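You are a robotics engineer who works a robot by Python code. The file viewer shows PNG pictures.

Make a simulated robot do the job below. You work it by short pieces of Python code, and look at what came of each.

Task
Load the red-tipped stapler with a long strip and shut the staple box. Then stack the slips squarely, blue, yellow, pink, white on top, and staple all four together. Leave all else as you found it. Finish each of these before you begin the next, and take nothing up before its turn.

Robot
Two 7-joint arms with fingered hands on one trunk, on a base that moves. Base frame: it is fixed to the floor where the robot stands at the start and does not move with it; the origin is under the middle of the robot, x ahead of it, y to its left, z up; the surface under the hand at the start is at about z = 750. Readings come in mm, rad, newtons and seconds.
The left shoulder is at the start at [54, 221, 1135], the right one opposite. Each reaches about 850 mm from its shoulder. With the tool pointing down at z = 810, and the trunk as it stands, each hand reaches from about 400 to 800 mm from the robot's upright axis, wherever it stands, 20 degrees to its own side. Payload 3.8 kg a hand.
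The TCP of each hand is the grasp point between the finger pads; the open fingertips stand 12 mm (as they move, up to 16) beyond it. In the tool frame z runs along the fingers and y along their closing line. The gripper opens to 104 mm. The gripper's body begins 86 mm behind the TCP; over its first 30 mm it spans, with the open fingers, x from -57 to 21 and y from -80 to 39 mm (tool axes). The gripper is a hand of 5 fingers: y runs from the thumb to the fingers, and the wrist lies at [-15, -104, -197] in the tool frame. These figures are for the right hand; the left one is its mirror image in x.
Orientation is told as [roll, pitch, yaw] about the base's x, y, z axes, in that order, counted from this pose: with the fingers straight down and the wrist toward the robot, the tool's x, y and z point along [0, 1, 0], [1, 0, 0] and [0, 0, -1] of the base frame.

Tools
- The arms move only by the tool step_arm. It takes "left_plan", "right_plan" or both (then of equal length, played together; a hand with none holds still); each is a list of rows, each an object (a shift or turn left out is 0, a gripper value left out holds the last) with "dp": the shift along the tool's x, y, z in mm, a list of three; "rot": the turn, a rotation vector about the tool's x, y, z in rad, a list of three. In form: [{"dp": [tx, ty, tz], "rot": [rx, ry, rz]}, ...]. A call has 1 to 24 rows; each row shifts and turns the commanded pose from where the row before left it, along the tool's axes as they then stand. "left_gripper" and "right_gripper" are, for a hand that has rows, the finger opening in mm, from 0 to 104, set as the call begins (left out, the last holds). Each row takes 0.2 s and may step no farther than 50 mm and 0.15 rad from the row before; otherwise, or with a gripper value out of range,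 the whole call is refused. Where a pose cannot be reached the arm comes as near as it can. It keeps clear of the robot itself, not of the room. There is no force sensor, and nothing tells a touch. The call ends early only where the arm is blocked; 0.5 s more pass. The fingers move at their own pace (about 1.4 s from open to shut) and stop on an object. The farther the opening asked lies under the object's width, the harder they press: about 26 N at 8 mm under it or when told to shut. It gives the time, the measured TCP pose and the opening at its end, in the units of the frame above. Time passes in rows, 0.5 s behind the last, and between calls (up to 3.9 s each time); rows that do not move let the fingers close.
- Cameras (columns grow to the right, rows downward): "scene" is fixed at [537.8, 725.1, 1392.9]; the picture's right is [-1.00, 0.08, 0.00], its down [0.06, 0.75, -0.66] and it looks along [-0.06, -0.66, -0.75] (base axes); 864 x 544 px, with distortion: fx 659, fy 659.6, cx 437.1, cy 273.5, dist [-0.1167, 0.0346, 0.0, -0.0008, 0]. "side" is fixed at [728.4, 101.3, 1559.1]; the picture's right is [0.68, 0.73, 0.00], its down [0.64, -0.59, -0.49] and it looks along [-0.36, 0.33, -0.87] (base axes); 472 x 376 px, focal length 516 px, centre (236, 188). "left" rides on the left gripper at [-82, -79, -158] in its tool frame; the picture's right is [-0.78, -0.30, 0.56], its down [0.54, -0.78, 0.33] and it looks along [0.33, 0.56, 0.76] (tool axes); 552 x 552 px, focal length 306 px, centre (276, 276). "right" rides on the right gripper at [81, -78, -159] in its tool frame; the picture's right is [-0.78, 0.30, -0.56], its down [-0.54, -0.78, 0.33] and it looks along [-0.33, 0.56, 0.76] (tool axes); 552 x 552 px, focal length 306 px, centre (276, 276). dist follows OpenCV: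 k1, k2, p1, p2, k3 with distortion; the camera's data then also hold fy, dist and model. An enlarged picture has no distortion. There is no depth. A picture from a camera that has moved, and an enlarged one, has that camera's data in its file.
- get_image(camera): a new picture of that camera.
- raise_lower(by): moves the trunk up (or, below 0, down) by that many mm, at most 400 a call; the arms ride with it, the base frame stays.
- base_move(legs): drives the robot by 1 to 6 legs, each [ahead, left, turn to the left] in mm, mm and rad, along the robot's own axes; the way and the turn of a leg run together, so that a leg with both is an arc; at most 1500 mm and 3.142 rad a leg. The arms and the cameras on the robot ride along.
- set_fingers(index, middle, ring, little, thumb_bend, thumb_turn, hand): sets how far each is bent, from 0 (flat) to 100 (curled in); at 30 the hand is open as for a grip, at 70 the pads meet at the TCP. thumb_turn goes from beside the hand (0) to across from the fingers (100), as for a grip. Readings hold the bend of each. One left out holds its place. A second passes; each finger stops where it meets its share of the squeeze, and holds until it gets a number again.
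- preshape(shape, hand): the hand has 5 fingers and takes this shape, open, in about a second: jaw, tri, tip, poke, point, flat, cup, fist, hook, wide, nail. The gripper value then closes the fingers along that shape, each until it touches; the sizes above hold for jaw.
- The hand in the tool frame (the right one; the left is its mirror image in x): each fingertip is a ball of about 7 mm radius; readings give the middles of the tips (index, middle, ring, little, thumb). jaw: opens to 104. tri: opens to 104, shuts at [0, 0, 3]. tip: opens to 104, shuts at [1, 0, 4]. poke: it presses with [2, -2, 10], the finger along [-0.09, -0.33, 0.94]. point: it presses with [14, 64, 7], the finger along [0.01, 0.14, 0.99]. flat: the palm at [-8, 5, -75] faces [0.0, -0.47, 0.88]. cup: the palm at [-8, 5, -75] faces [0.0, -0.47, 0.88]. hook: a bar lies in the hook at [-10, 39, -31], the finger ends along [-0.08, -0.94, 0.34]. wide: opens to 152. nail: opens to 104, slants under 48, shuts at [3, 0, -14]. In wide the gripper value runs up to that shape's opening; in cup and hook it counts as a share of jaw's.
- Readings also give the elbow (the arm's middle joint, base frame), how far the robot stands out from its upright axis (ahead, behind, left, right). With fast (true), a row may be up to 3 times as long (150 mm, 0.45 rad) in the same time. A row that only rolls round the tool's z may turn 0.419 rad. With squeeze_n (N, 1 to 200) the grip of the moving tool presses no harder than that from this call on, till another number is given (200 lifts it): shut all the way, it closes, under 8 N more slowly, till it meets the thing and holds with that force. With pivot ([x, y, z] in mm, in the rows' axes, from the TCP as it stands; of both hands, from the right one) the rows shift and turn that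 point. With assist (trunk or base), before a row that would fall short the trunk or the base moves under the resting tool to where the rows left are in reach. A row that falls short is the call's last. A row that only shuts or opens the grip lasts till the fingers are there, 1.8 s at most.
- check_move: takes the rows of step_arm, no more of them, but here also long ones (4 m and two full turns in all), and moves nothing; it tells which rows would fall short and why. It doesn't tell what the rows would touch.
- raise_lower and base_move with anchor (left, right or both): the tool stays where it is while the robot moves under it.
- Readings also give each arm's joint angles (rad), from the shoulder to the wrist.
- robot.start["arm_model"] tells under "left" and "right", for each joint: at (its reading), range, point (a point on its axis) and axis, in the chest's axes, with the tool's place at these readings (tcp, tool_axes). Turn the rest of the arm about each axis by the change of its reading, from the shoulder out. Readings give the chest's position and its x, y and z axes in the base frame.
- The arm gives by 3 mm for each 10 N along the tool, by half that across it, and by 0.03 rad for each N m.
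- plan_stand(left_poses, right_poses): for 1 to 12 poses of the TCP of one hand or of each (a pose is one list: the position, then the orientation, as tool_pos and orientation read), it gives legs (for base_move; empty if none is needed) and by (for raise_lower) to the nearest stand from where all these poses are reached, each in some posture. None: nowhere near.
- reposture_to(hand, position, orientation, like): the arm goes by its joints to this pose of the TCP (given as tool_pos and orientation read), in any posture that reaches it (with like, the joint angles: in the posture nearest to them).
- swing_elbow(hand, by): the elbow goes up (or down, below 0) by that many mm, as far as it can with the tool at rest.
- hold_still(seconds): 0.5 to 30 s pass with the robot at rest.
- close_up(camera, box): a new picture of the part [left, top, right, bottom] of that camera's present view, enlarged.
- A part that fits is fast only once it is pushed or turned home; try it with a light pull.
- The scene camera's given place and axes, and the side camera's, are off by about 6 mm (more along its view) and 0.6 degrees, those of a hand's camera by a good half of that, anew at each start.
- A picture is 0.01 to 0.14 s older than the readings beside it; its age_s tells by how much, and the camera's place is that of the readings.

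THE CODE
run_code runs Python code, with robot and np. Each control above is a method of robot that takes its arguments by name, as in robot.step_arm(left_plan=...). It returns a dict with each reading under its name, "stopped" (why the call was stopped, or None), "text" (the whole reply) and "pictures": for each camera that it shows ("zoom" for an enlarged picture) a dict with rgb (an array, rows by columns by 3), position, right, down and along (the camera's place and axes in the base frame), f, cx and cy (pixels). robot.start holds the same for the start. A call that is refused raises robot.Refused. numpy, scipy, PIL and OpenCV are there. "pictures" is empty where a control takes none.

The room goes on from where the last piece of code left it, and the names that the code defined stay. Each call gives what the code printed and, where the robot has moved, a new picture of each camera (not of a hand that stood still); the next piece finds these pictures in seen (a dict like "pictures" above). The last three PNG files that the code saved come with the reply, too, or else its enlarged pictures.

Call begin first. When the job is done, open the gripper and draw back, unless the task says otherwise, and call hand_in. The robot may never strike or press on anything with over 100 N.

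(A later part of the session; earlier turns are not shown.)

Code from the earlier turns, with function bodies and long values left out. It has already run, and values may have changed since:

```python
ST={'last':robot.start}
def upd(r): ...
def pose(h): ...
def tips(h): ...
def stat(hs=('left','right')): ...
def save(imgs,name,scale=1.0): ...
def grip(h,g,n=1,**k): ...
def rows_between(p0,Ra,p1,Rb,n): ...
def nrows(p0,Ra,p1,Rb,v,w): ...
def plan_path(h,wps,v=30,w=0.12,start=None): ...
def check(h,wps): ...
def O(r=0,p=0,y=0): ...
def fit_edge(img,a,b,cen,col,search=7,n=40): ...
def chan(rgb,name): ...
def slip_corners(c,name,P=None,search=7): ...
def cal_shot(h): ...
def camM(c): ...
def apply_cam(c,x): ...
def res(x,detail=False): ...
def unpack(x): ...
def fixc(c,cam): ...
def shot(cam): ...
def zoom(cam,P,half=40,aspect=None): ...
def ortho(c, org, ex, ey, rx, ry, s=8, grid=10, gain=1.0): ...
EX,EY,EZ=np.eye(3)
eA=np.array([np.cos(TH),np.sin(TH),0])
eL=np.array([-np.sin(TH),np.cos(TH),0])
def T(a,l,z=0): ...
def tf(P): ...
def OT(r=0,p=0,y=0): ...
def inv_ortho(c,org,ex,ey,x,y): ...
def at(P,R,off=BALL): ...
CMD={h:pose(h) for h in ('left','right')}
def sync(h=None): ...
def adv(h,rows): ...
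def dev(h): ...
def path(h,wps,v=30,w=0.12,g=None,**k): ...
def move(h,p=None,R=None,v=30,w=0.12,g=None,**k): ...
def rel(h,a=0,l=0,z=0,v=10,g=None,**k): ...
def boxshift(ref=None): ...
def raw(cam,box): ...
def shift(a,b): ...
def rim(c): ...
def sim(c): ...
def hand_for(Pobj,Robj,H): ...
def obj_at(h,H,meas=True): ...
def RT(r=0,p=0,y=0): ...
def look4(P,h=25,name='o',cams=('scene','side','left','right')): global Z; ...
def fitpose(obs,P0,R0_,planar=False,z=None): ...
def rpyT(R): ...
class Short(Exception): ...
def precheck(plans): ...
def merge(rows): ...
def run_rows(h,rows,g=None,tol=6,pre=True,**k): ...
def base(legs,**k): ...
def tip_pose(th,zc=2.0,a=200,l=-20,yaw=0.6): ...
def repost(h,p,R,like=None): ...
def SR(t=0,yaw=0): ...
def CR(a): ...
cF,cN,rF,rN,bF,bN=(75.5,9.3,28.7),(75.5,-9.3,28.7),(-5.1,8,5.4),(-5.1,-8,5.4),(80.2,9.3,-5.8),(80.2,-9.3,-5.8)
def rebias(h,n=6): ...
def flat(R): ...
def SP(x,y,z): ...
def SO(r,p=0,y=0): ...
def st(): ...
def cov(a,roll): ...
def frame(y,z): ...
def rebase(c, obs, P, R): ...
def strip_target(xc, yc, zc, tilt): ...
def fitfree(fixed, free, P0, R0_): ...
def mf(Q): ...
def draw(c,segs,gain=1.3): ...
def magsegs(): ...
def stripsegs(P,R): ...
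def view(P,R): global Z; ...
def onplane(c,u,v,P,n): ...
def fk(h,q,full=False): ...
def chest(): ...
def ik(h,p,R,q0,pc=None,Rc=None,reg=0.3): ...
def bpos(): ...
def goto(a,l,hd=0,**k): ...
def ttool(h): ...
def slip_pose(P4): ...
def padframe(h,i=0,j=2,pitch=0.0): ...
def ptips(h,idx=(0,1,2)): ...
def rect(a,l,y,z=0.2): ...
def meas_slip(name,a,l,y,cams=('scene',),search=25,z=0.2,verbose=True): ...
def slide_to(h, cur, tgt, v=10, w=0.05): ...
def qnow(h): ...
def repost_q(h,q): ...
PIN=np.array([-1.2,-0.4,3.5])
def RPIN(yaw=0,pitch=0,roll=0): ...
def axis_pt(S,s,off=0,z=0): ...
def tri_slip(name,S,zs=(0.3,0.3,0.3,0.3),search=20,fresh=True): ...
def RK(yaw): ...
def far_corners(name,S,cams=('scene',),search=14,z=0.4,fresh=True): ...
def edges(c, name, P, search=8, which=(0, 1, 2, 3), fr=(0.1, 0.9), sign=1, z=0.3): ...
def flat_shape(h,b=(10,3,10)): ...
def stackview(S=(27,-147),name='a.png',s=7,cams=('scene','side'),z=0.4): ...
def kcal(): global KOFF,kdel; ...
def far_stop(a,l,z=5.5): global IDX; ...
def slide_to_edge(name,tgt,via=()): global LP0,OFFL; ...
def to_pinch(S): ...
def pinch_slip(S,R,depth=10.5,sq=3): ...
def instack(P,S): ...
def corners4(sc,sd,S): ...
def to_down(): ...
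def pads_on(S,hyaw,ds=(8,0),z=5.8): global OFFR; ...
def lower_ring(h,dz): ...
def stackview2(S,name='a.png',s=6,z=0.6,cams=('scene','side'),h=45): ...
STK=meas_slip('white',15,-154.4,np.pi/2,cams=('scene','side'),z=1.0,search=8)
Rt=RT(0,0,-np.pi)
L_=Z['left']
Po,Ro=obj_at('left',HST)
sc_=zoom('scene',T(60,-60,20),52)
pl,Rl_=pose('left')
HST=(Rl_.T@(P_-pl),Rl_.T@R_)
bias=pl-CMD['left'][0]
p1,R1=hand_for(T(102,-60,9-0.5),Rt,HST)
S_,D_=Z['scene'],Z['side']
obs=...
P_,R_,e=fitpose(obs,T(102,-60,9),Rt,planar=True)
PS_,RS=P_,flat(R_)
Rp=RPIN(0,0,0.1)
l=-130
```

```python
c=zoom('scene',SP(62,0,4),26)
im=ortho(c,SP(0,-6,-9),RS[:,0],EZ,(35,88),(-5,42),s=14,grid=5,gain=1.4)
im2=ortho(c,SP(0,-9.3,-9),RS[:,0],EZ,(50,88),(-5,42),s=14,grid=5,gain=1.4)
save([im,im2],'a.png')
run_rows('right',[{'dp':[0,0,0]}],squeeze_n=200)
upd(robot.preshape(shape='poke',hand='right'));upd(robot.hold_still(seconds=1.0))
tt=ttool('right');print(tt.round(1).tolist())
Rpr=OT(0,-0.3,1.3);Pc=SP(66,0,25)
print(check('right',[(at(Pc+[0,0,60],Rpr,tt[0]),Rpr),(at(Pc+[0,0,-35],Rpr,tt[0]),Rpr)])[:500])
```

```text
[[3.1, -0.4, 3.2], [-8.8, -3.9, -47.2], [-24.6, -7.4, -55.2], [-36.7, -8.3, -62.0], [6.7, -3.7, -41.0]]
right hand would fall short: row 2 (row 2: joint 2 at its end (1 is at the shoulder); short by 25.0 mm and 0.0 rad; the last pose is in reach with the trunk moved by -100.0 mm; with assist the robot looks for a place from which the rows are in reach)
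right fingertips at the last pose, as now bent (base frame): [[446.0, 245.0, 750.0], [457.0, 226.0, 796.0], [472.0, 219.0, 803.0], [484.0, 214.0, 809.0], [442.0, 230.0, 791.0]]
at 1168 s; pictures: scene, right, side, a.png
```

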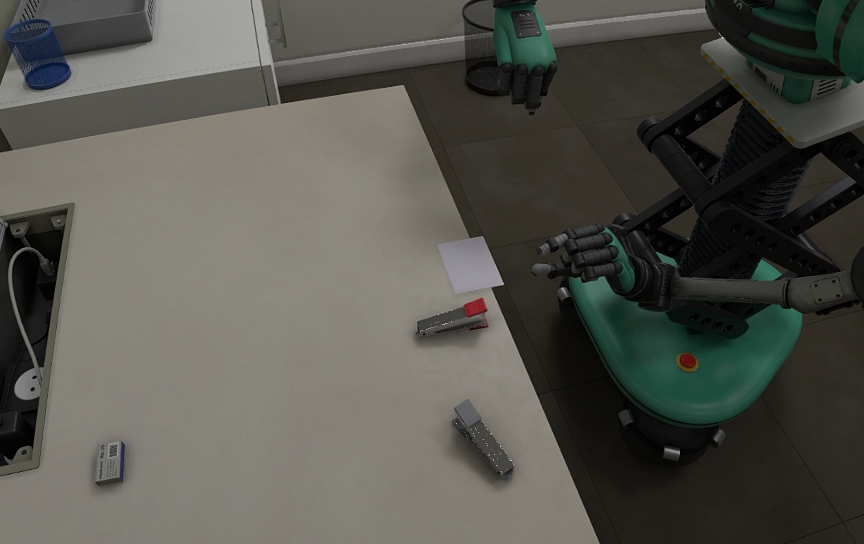

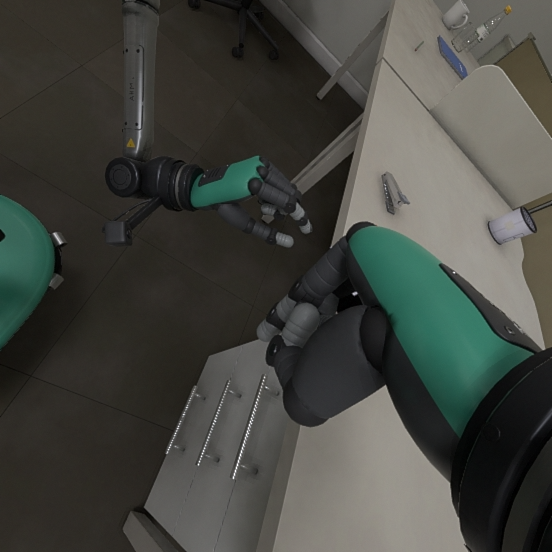

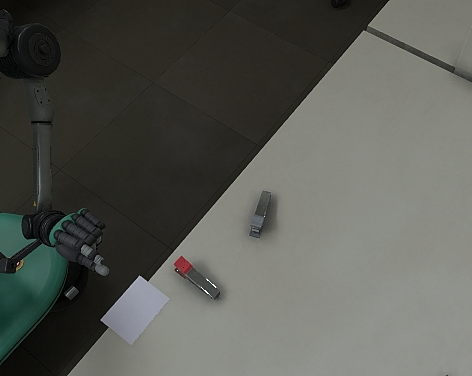

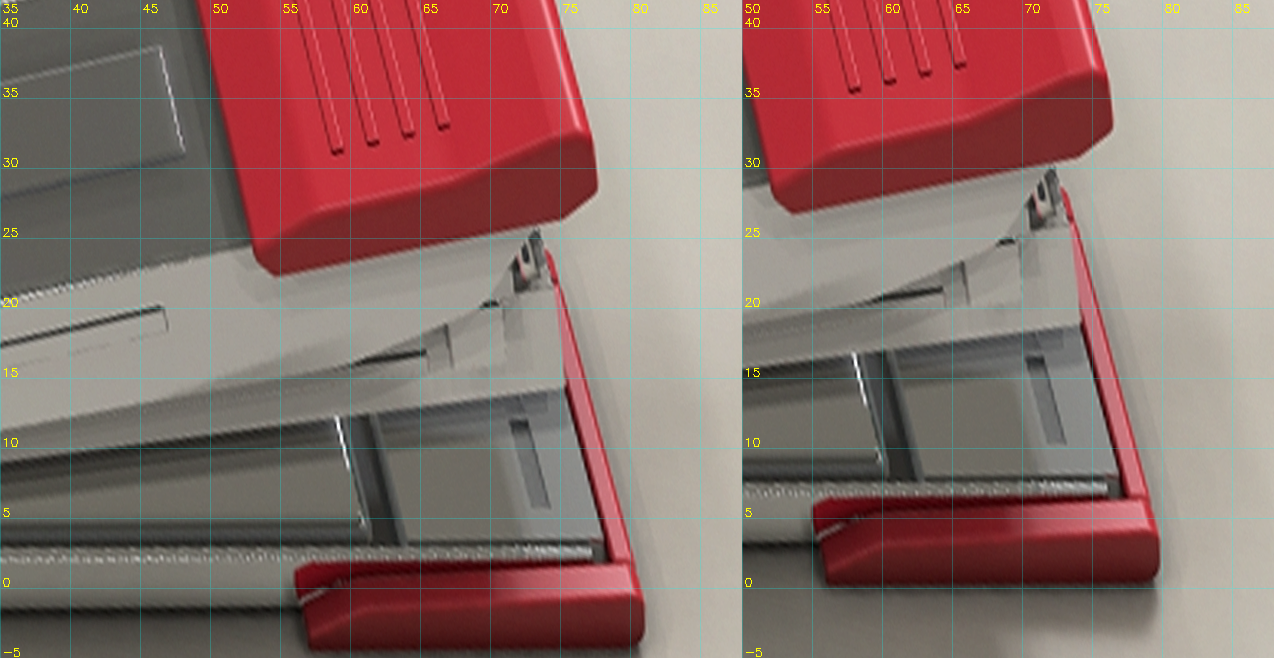

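```python
rel('left',a=-20,v=20)
goto(-545,-265)
IDP=ttool('right')[0]
for yaw in (1.3,1.1,0.9):
    Rpr=OT(0,-0.3,yaw)
    print(yaw,check('right',[(at(Pc+[0,0,60],Rpr,IDP),Rpr),(at(Pc+[0,0,-38],Rpr,IDP),Rpr)])[:160])
    q,e,_=ik('right',at(Pc+[0,0,-15],Rpr,IDP),Rpr,qnow('right'));print(q,e)
print(check('left',[(at(T(-50,-134,1),Rp,PIN),Rp),(at(T(-10,-134,1),Rp,PIN),Rp),(at(T(-45,-72,20),Rp,PIN),Rp),(at(T(-14,-72,10),Rp,PIN),Rp)])[:200])
```

```text
base at [-540.64 -262.49    0.  ]
1.3 every row is in reach
right fingertips at the last pose, as now bent (base frame): [[447.0, 242.0, 748.0], [458.0, 224.0, 793.0], [473.0, 217.0, 800.0], [485.0,
[ 1.44  0.07 -1.42  1.07  1.64 -0.62 -0.56] 0.0009763252988816641
1.1 every row is in reach
right fingertips at the last pose, as now bent (base frame): [[447.0, 242.0, 748.0], [454.0, 222.0, 793.0], [468.0, 212.0, 800.0], [478.0,
[ 1.43  0.12 -1.45  1.22  1.2  -0.56 -0.01] 0.00105129408104635
0.9 every row is in reach
right fingertips at the last pose, as now bent (base frame): [[447.0, 242.0, 748.0], [450.0, 221.0, 793.0], [461.0, 209.0, 800.0], [470.0,
[ 1.3   0.11 -1.33  1.32  0.73 -0.7   0.39] 0.0016774033342319226
every row is in reach
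left fingertips at the last pose, as now bent (base frame): [[398.0, 223.0, 779.0], [346.0, 222.0, 756.0], [336.0, 236.0, 752.0], [328.0, 247.0, 750.0], [397.0, 221.0, 742.0]]
at 1170 s; pictures: scene, right, left, side
```

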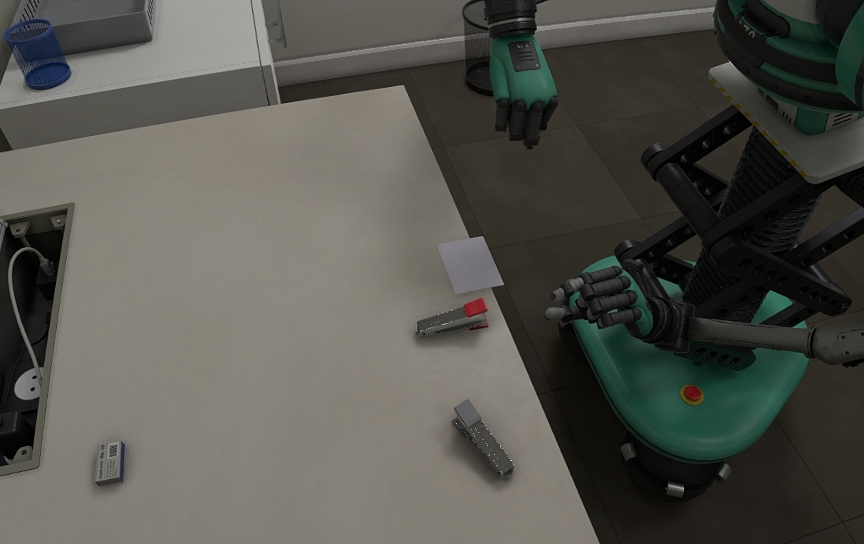

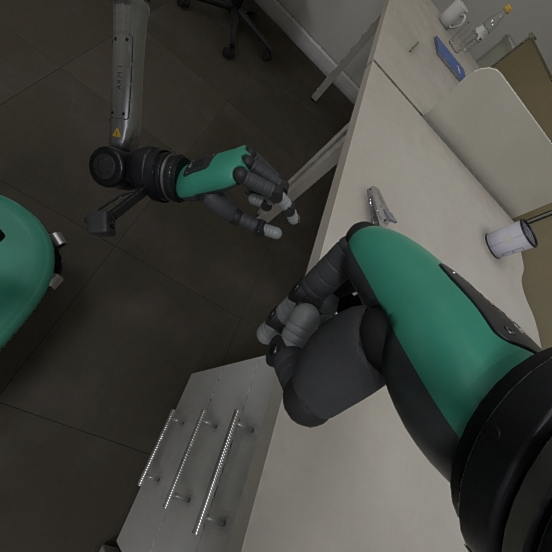

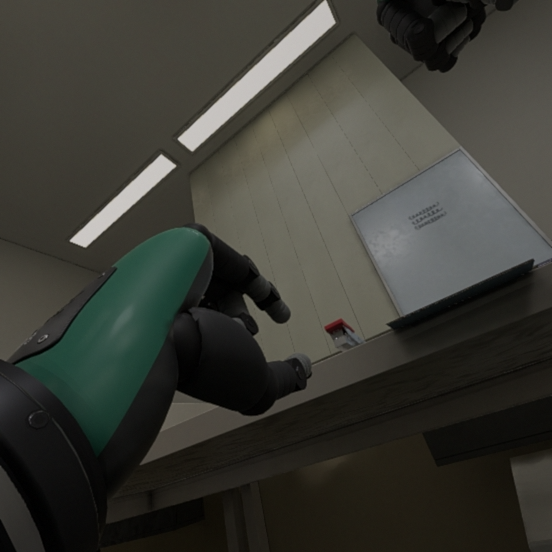

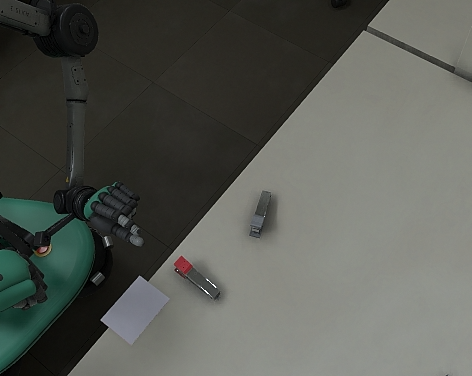

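```python
Rp=RPIN(0,0,0.1);lp=STK[1]+10
move('left',at(T(-45,lp,1.5),Rp,PIN),Rp,v=12);rebias('left',6)
move('left',at(T(-10.8,lp,2.6),Rp,PIN),Rp,v=3);ptips('left',(0,4))
look4(T(0,lp,0),45,'o',cams=('scene','left'))
```

```text
rebias left [-0.85 -0.28  0.18]
left tips [[-10.7, -142.4, 21.2], [-11.7, -144.0, -15.8]] bend [61.0, 93.0, 95.0, 96.0, 62.0, 100.0] dev [-0.3 -0.1 -0.1]
at 1178 s; pictures: scene, left, side, o1.png
```

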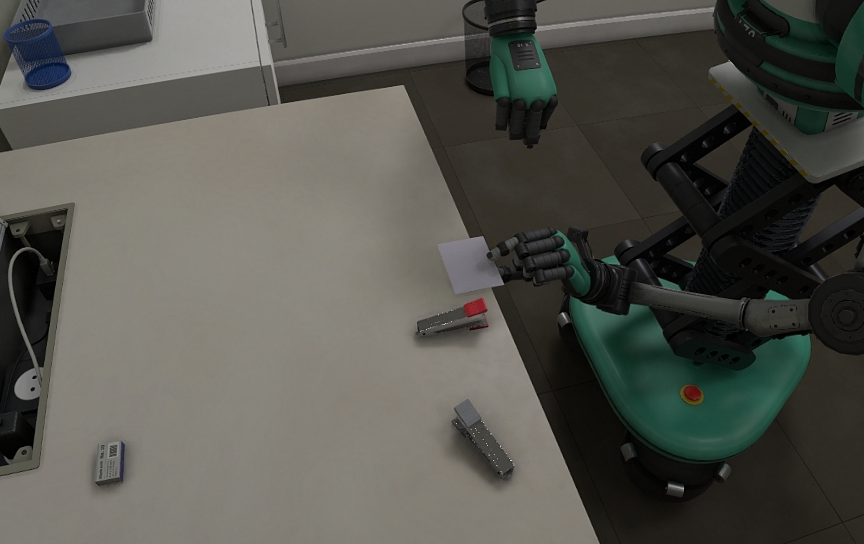

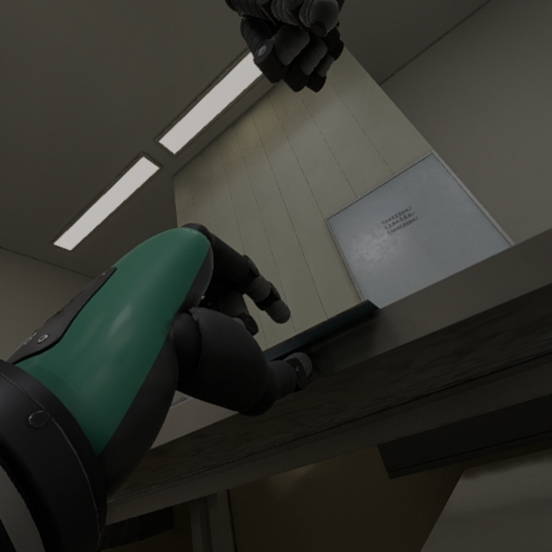

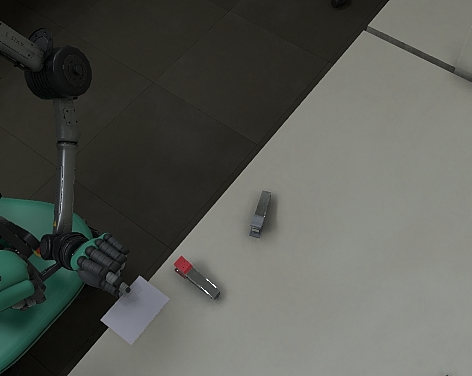

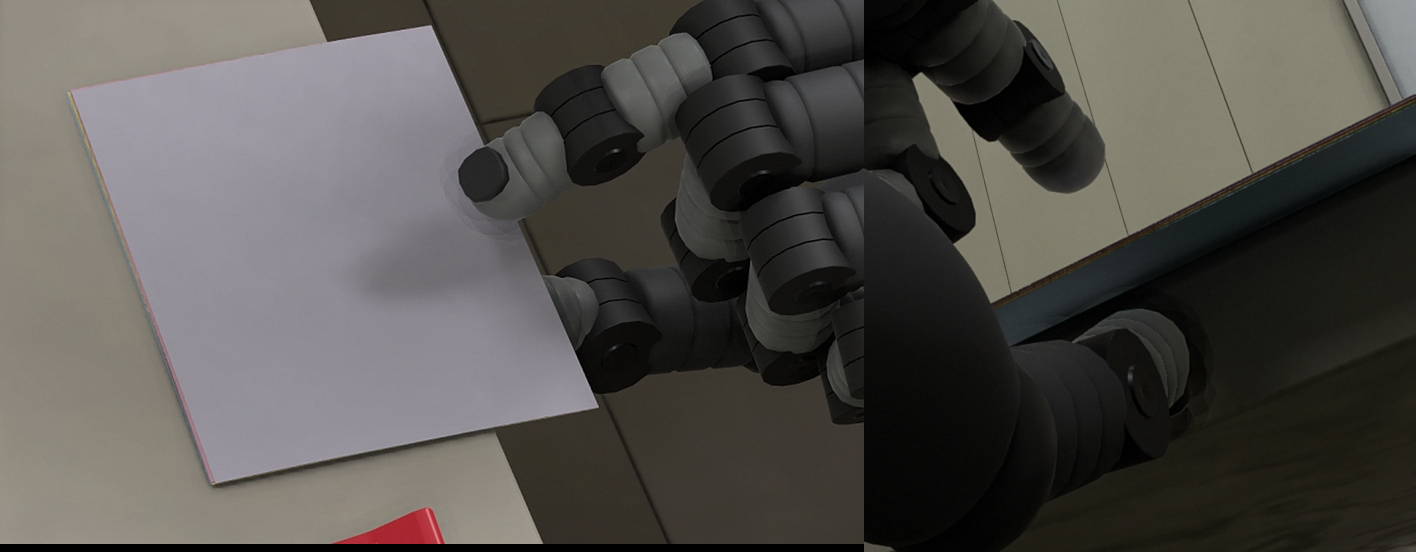

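```python
rel('left',a=1.0,v=1);ptips('left',(0,4))
grip('left',0,6,squeeze_n=3);ptips('left',(0,4));print(ST['last']['left_finger_gap'])
look4(T(12,STK[1],0),55,'p',cams=('scene','left'))
move('left',CMD['left'][0]+26*EZ-3*eA,None,v=2.5);ptips('left',(0,4))
look4(T(12,STK[1],18),55,'o',cams=('scene','side'))
```

```text
left tips [[-9.3, -142.2, 22.0], [-10.3, -143.8, -15.0]] bend [61.0, 93.0, 95.0, 96.0, 62.0, 100.0] dev [0.1 0.1 0.7]
left tips [[-7.9, -144.1, 12.1], [-9.3, -141.8, -1.0]] bend [65.0, 97.0, 98.0, 99.0, 70.0, 100.0] dev [0.1 0.1 0.6]
0.0
left tips [[-12.1, -144.9, 38.6], [-13.5, -142.6, 25.5]] bend [65.0, 97.0, 99.0, 100.0, 70.0, 100.0] dev [-1.2 -0.7  1.1]
at 1183 s; pictures: scene, left, side, p1.png, o1.png
```

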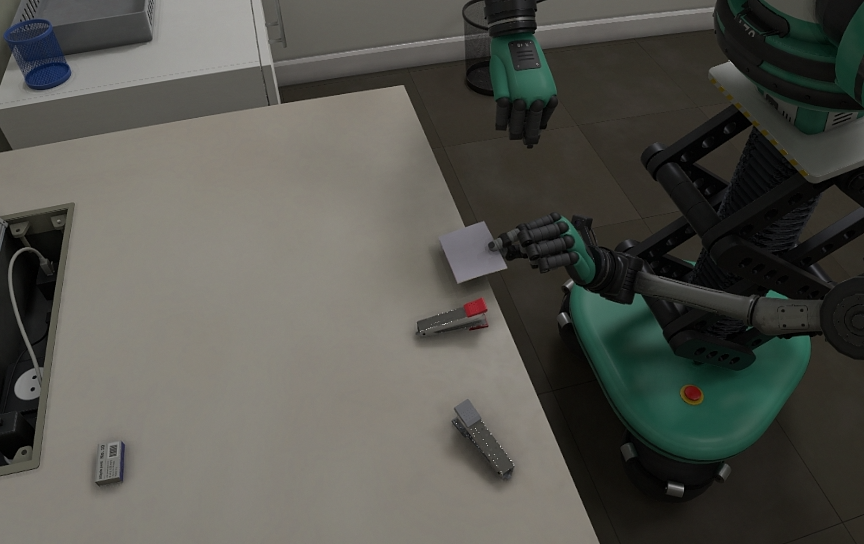

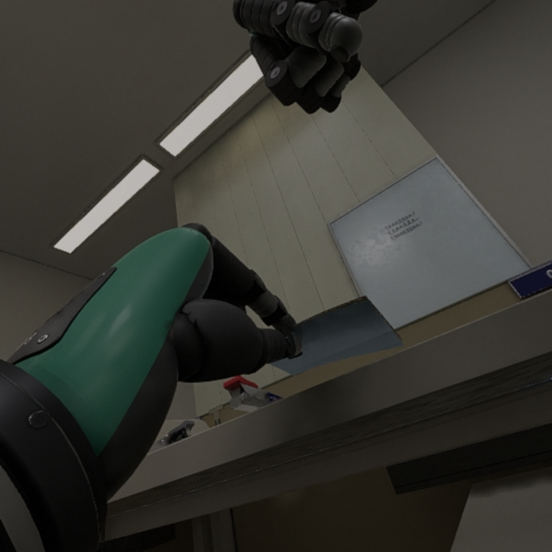

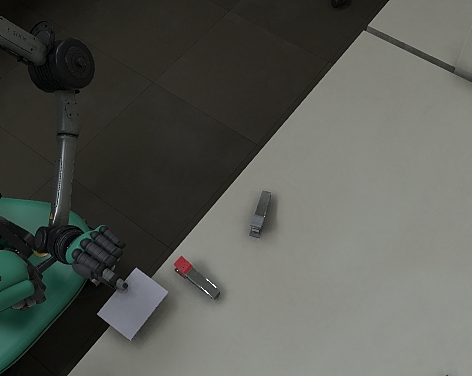

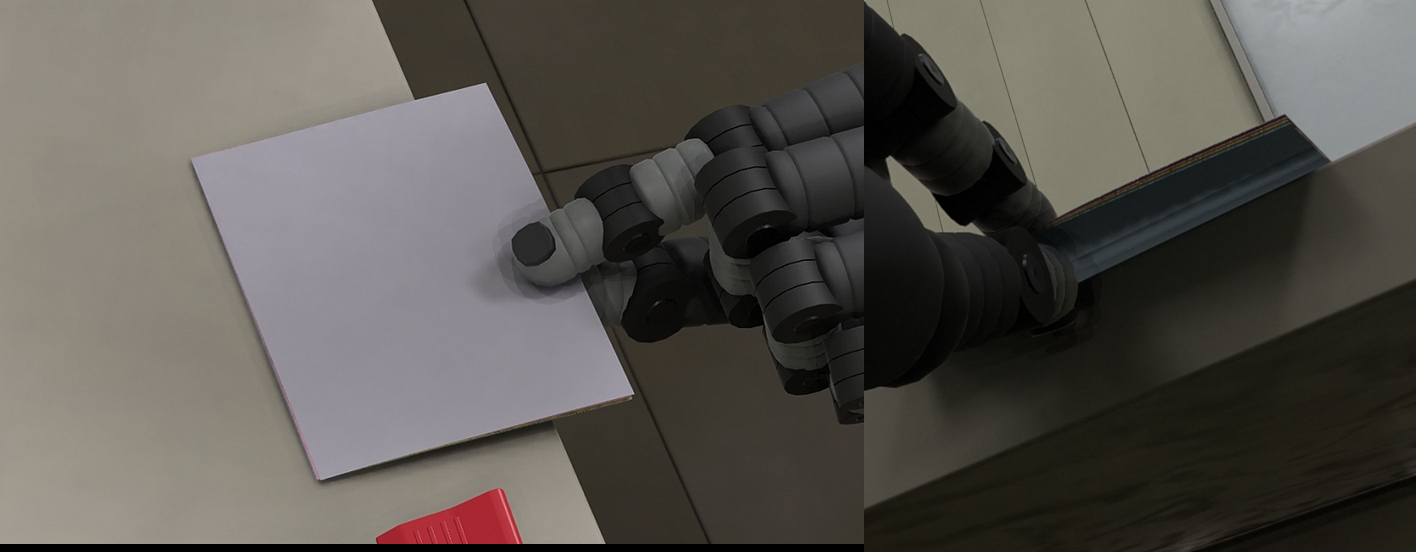

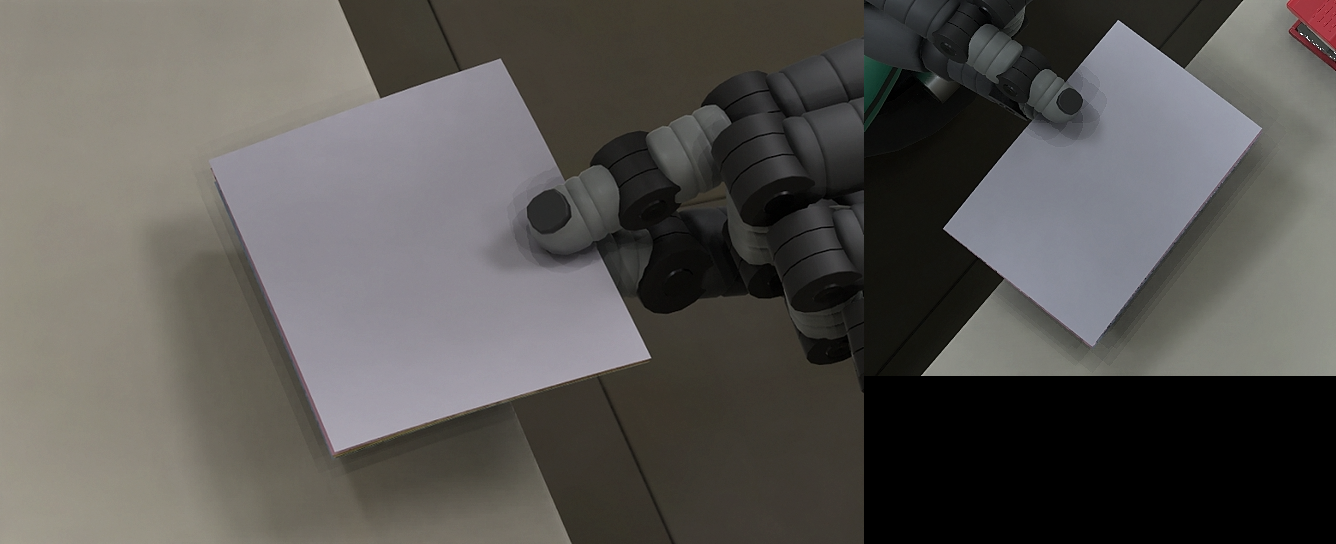

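```python
C=corners4([(335,452),(651,357),(500,59),(209,159)],[(1261,129),(1118,20),(943,229),(1094,345)],(0,0,0))
print(tf(CMD['left'][0]+CMD['left'][1]@PIN),dev('left'))
```

```text
farL [  45.9 -106.3   26.1] [0.15 0.15]
nearL [ -18.5 -107.6   33.9] [0.11 0.11]
nearR [ -16.9 -198.6   30.1] [0.19 0.19]
farR [  47.2 -196.    19.4] [0.11 0.11]
far mid [  46.56 -151.19   22.74] near mid [ -17.72 -153.09   31.99] yaw axis 0.0296 yaw far edge 0.0146 yaw near edge 0.0169
[ -12.8  -144.18   28.6 ] (array([-1.15, -0.73,  1.1 ]), array([1.35, 4.86, 2.11]))
at 1183 s; pictures: none, as the robot has not moved
```

```python
move('left',at(T(-48,-144,28.6),Rp,PIN),Rp,v=5)
Rp=RPIN(-0.055,0,0.1)
move('left',at(T(-46,-78.2,24),Rp,PIN),Rp,v=6,w=0.03)
move('left',at(T(-43,-78.3,13.6),Rp,PIN),Rp,v=2.5);ptips('left',(0,4))
look4(T(5,-80,10),60,'o',cams=('scene','side'))
```

```text
left tips [[-42.0, -79.1, 23.8], [-43.3, -76.8, 10.7]] bend [65.0, 97.0, 99.0, 100.0, 70.0, 100.0] dev [-0.9 -0.7  1.3]
at 1190 s; pictures: scene, left, side, o1.png
```

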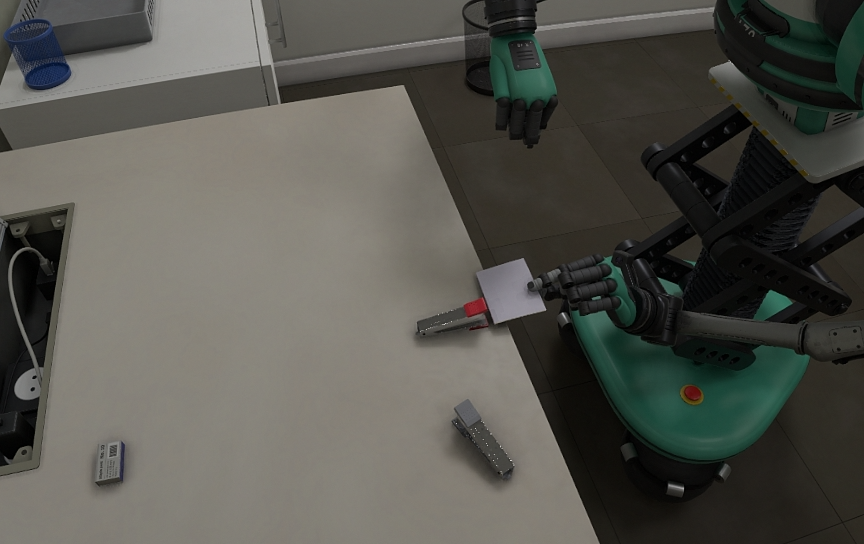

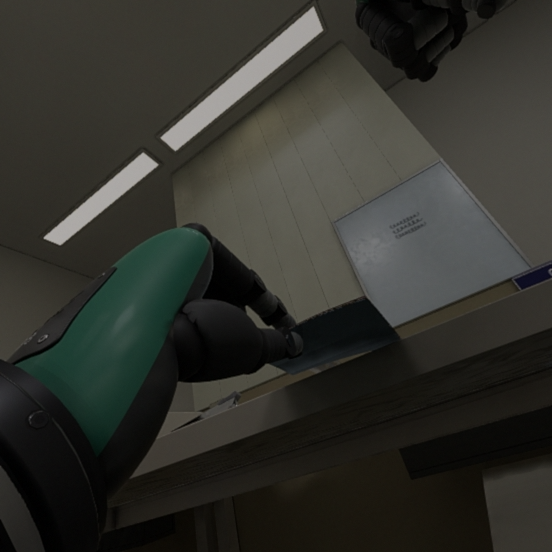

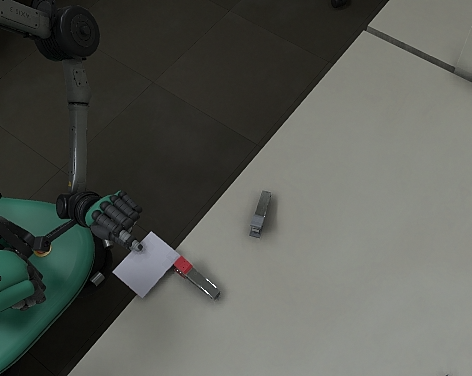

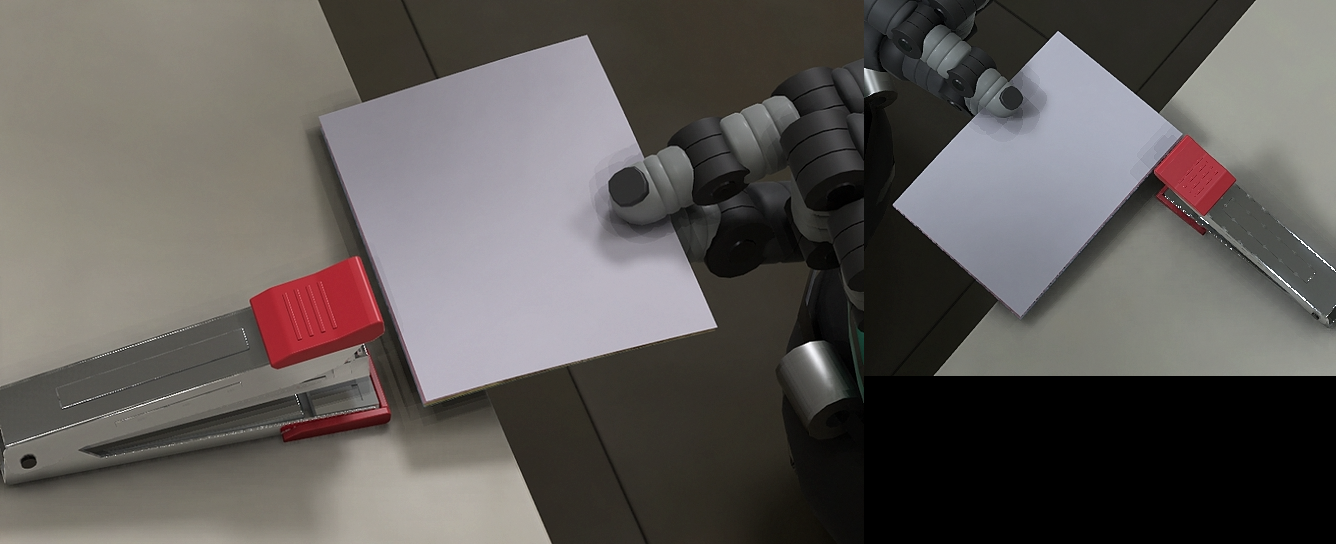

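```python
C=corners4([(427,401),(717,326),(586,35),(320,118)],[(1183,133),(1058,31),(893,206),(1021,317)],(0,0,0))
for c_ in C: print((RS.T@(T(*c_)-PS_)+[0,0,9]).round(1))
```

```text
farL [ 17.5 -44.   13. ] [0.05 0.05]
nearL [-47.  -42.   20.2] [0.08 0.08]
nearR [ -50.6 -133.1   16.3] [0.04 0.04]
farR [  12.9 -134.7    3.9] [0.05 0.05]
far mid [ 15.22 -89.33   8.47] near mid [-48.78 -87.58  18.21] yaw axis -0.0274 yaw far edge -0.0510 yaw near edge -0.0400
[ 85.9 -14.3  13. ]
[150.4 -13.6  20.2]
[150.3  77.6  16.3]
[86.8 76.5  3.9]
at 1190 s; pictures: none, as the robot has not moved
```

```python
Rp=RPIN(-0.05,0,0.06)
P0=T(-43,-78.3,11.7);move('left',at(P0,Rp,PIN),Rp,v=1.5,w=0.02)
move('left',at(P0-14*RS[:,0],Rp,PIN),Rp,v=2);ptips('left',(0,4))
c1=zoom('scene',SP(70,-5,2),32);c2=zoom('side',SP(70,5,2),40,1.0)
save([np.clip(c1['rgb']*1.25,0,255),np.clip(c2['rgb']*1.15,0,255)],'a.png')
```

```text
left tips [[-28.3, -80.7, 21.8], [-29.6, -78.8, 8.6]] bend [65.0, 97.0, 99.0, 100.0, 70.0, 100.0] dev [-1.2 -2.   1.2]
at 1193 s; pictures: scene, left, side, a.png
```

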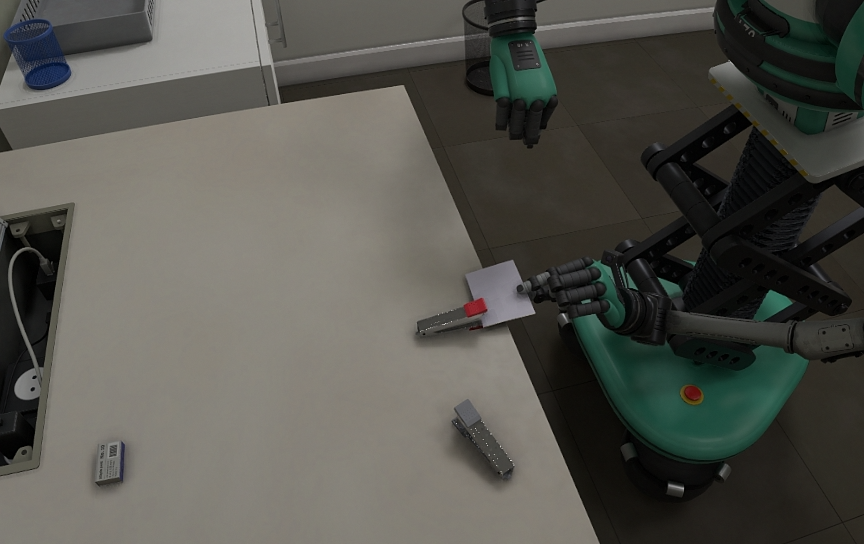

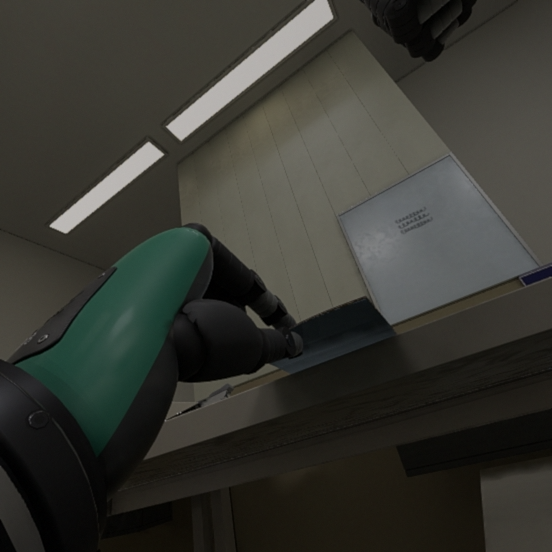

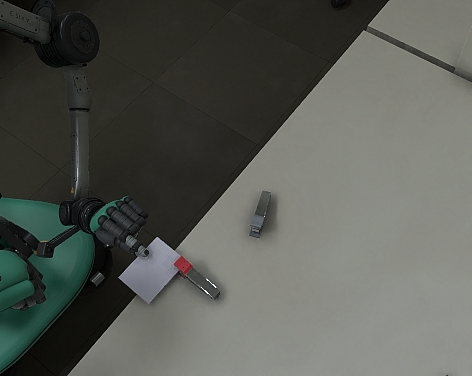

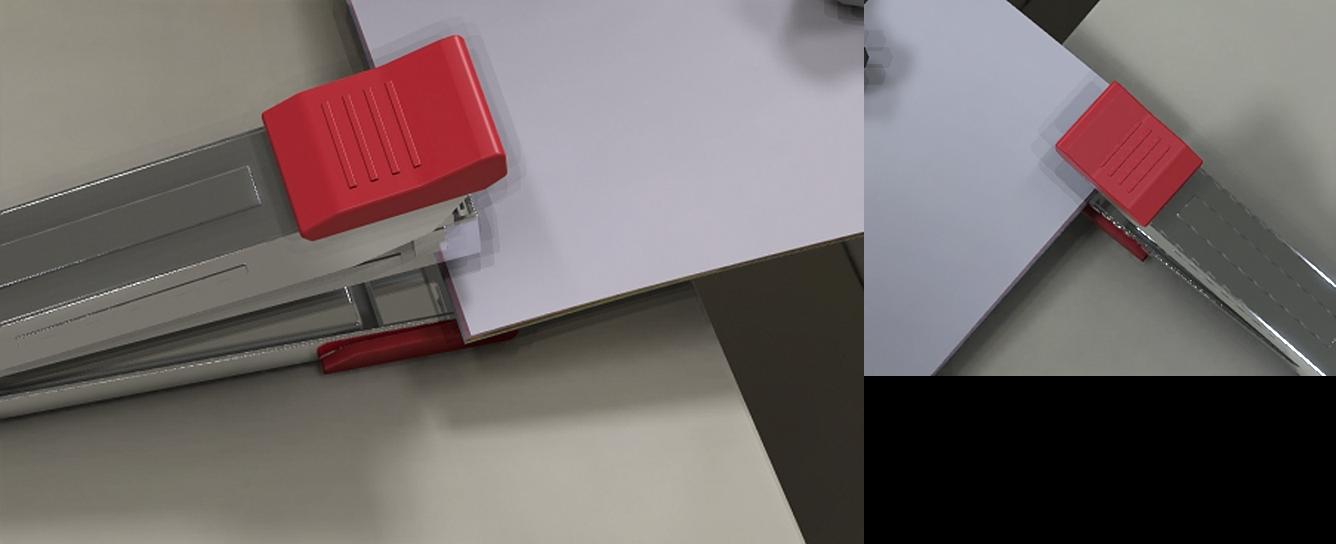

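```python
P1=P0-23.8*RS[:,0]+2.2*eL
move('left',at(P1,Rp,PIN),Rp,v=2)
move('left',at(P1-5.0*EZ,Rp,PIN),Rp,v=1.2);ptips('left',(0,4))
c1=zoom('scene',SP(72,-5,0),32);c2=zoom('side',SP(72,5,0),40,1.0)
save([np.clip(c1['rgb']*1.25,0,255),np.clip(c2['rgb']*1.15,0,255)],'a.png')
look4(T(15,-85,8),62,'o',cams=('scene','side'))
```

```text
left tips [[-20.1, -76.8, 16.5], [-21.4, -74.9, 3.3]] bend [65.0, 97.0, 99.0, 100.0, 70.0, 100.0] dev [-2.7  0.   0.9]
at 1196 s; pictures: scene, left, side, a.png, o1.png
```

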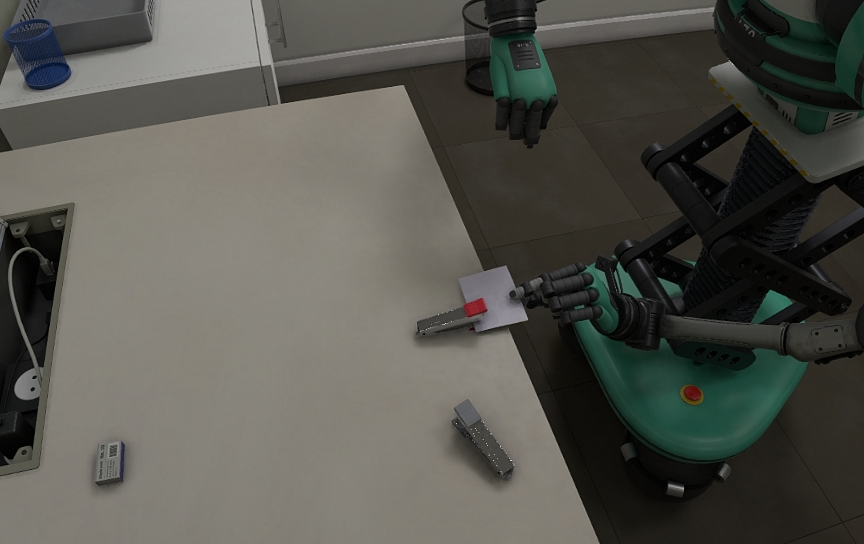

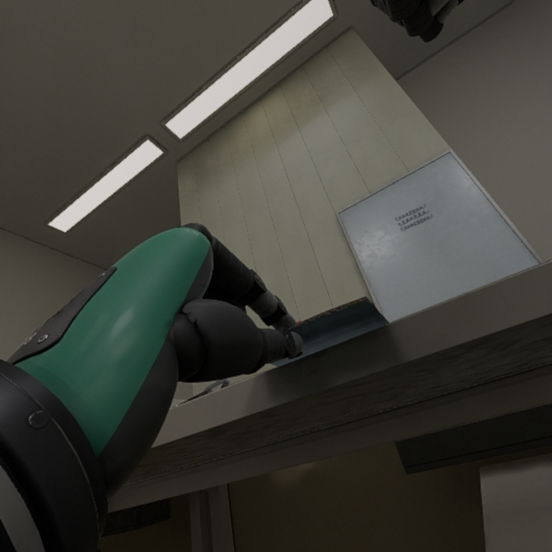

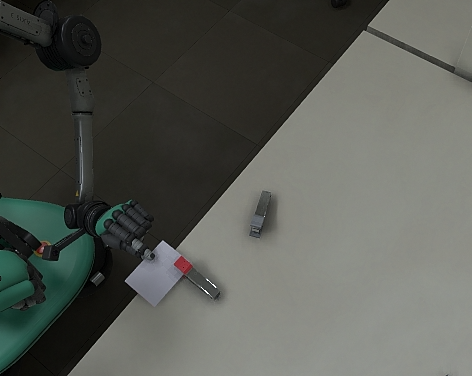

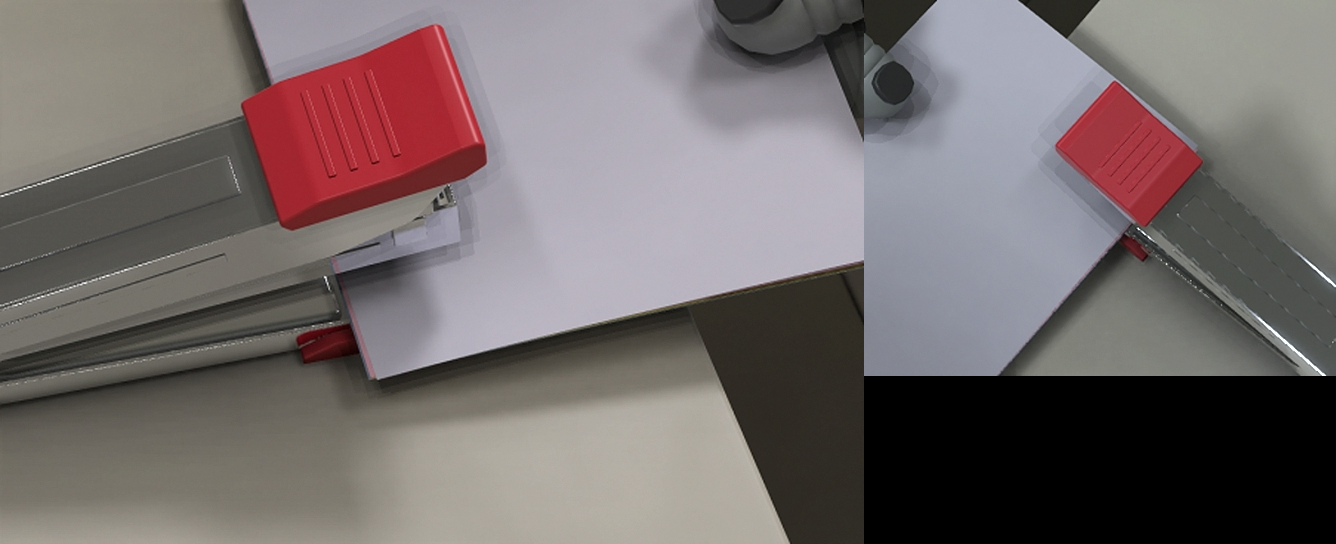

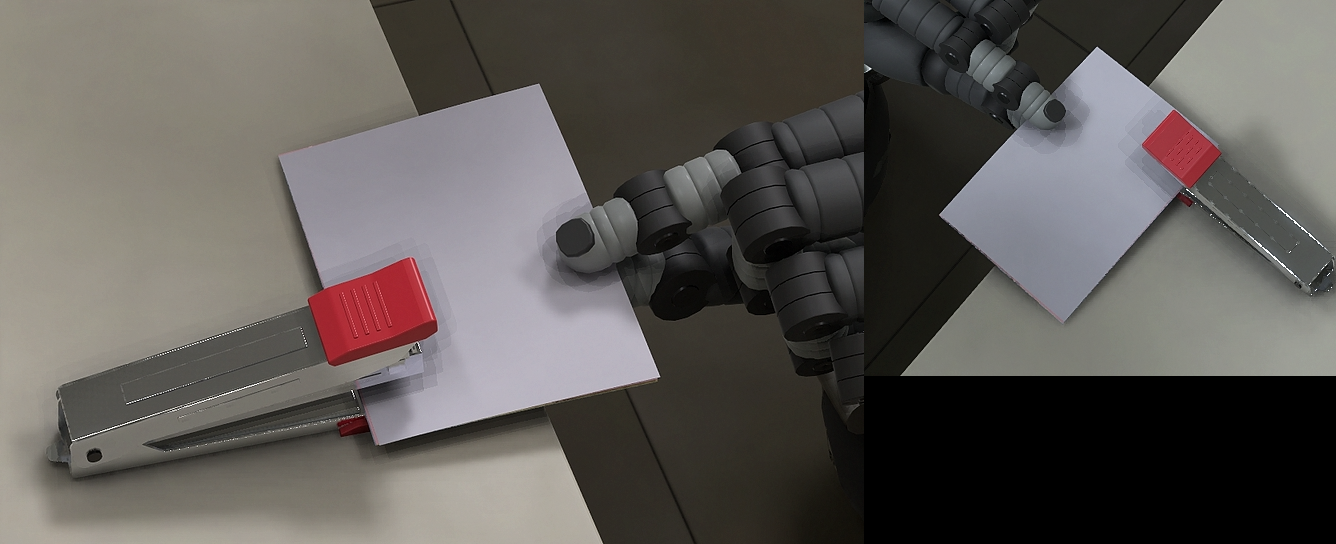

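```python
sync('right');IDP=ttool('right')[0]
Rpr=OT(0,-0.3,1.15)
def pressat(x,z,v=2,tol=30):
    r=move('right',at(SP(x,0,z),Rpr,IDP),Rpr,v=v,tol=tol)
    t=np.array(tips('right'))[0];d,a=dev('right')
    print('cmd',(x,z),'tip',(RS.T@(t-PS_)).round(1),'dev',d.round(1),'rot',a.round(0),'bend',ST['last']['right_bend'][0],'tool',ttool('right')[0].round(1))
run_rows('right',[{'dp':[0,0,0]}],squeeze_n=200)
path('right',[(at(SP(65,60,110),Rpr,IDP),Rpr),(at(SP(65,0,85),Rpr,IDP),Rpr),(at(SP(65,0,50),Rpr,IDP),Rpr)],v=20,w=0.08)
rebias('right',6);IDP=ttool('right')[0]
pressat(64.5,37)
c1=zoom('scene',SP(66,0,14),36);c2=zoom('right',SP(66,0,14),36,1.0)
save([np.clip(c1['rgb']*1.25,0,255),np.clip(c2['rgb']*1.05,0,255)],'a.png')
```

```text
rebias right [-0.13  0.39  1.07]
cmd (64.5, 37) tip [63.2 -0.1 36.4] dev [ 1.3  0.1 -0.6] rot [-2.  3. -3.] bend 71.0 tool [ 3.8 -1.   2.3]
at 1206 s; pictures: scene, right, side, a.png
```

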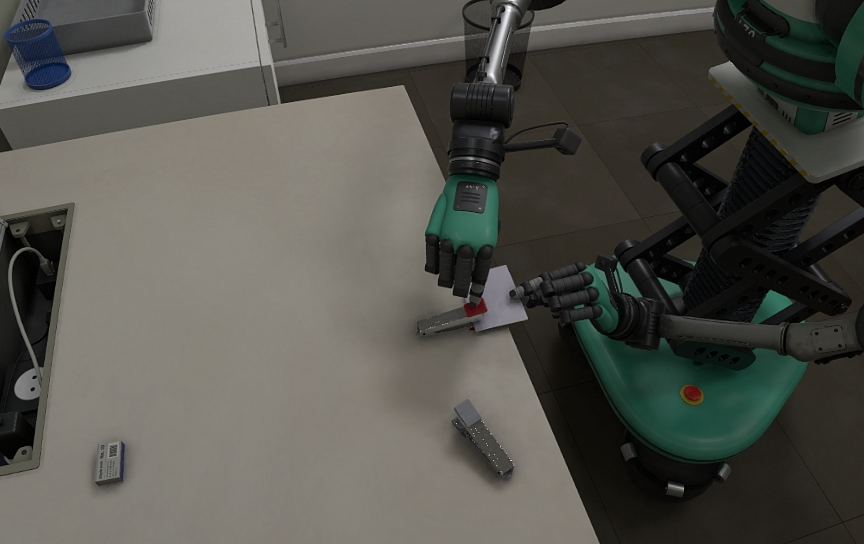

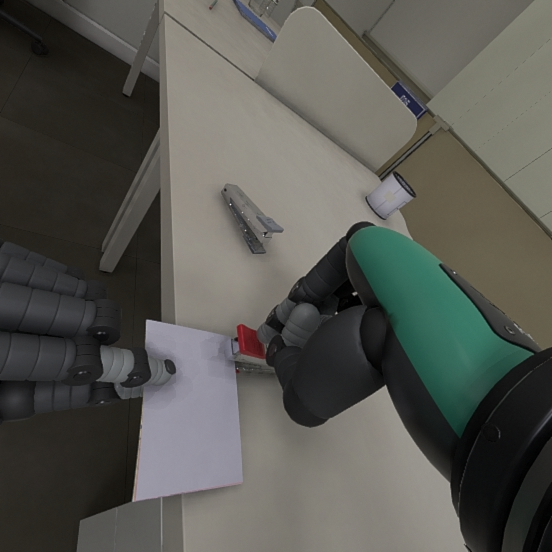

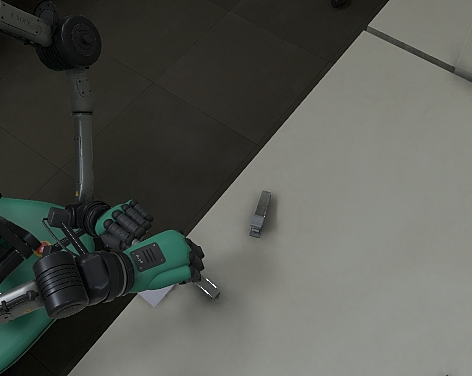

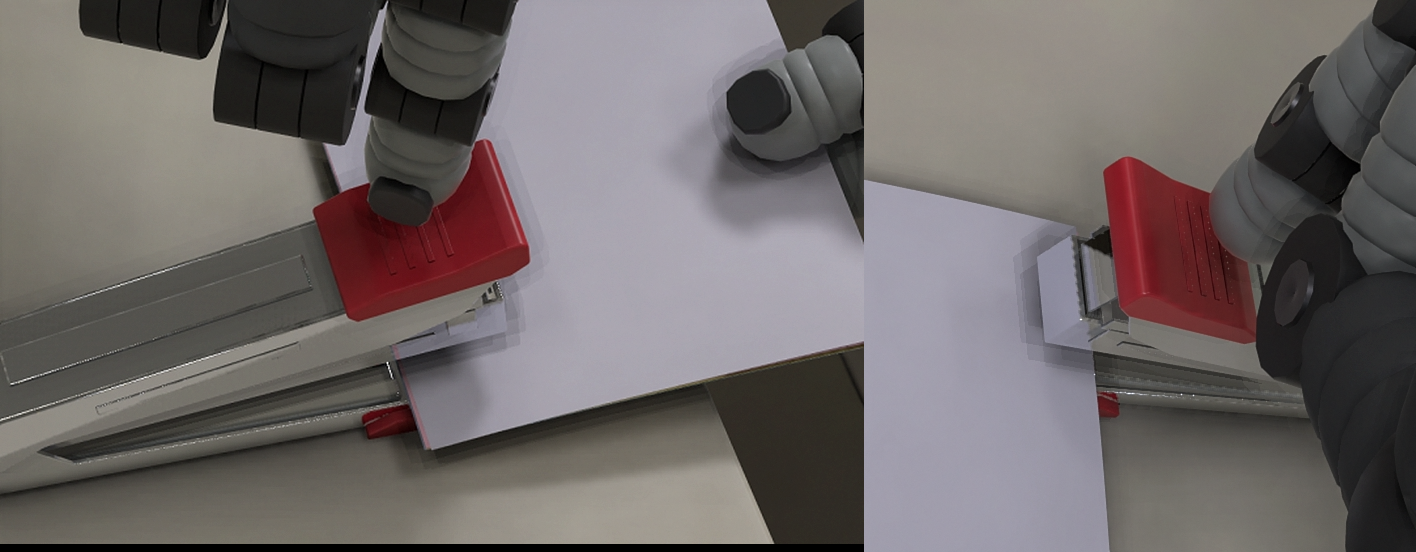

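```python
Rpr=OT(0,-0.36,1.15);YO=1.8
def pressat(x,z,v=2,tol=30):
    r=move('right',at(SP(x,YO,z),Rpr,IDP),Rpr,v=v,w=0.03,tol=tol)
    t=np.array(tips('right'))[0];d,a=dev('right')
    print('cmd',(x,z),'tip',(RS.T@(t-PS_)).round(1),'dev',d.round(1),'rot',a.round(0),'bend',ST['last']['right_bend'][0],'tool',ttool('right')[0].round(1))
def presslook(n='a.png'):
    c1=zoom('scene',SP(60,0,8),40);c2=zoom('right',SP(68,0,6),32,1.0)
    save([np.clip(c1['rgb']*1.25,0,255),np.clip(c2['rgb']*1.05,0,255)],n)
pressat(66,35);pressat(66.5,31);pressat(68.0,27);pressat(69.3,23)
presslook()
```

```text
cmd (66, 35) tip [66.2  1.5 36. ] dev [-0.2  0.3  1. ] rot [-2. -0. -5.] bend 71.0 tool [ 3.8 -1.   2.3]
cmd (66.5, 31) tip [65.8  1.9 29.7] dev [ 0.7 -0.1 -1.3] rot [-2. -0. -5.] bend 71.0 tool [ 3.8 -1.   2.3]
cmd (68.0, 27) tip [66.   1.5 26.6] dev [ 0.4 -0.2  0.6] rot [-2. -0. -5.] bend 71.0 tool [ 2.5 -0.3  3.6]
cmd (69.3, 23) tip [66.  -3.8 23.5] dev [-1.   0.7  0.8] rot [-2. -0. -4.] bend 67.0 tool [1.7 4.7 4.7]
at 1210 s; pictures: scene, right, side, a.png
```

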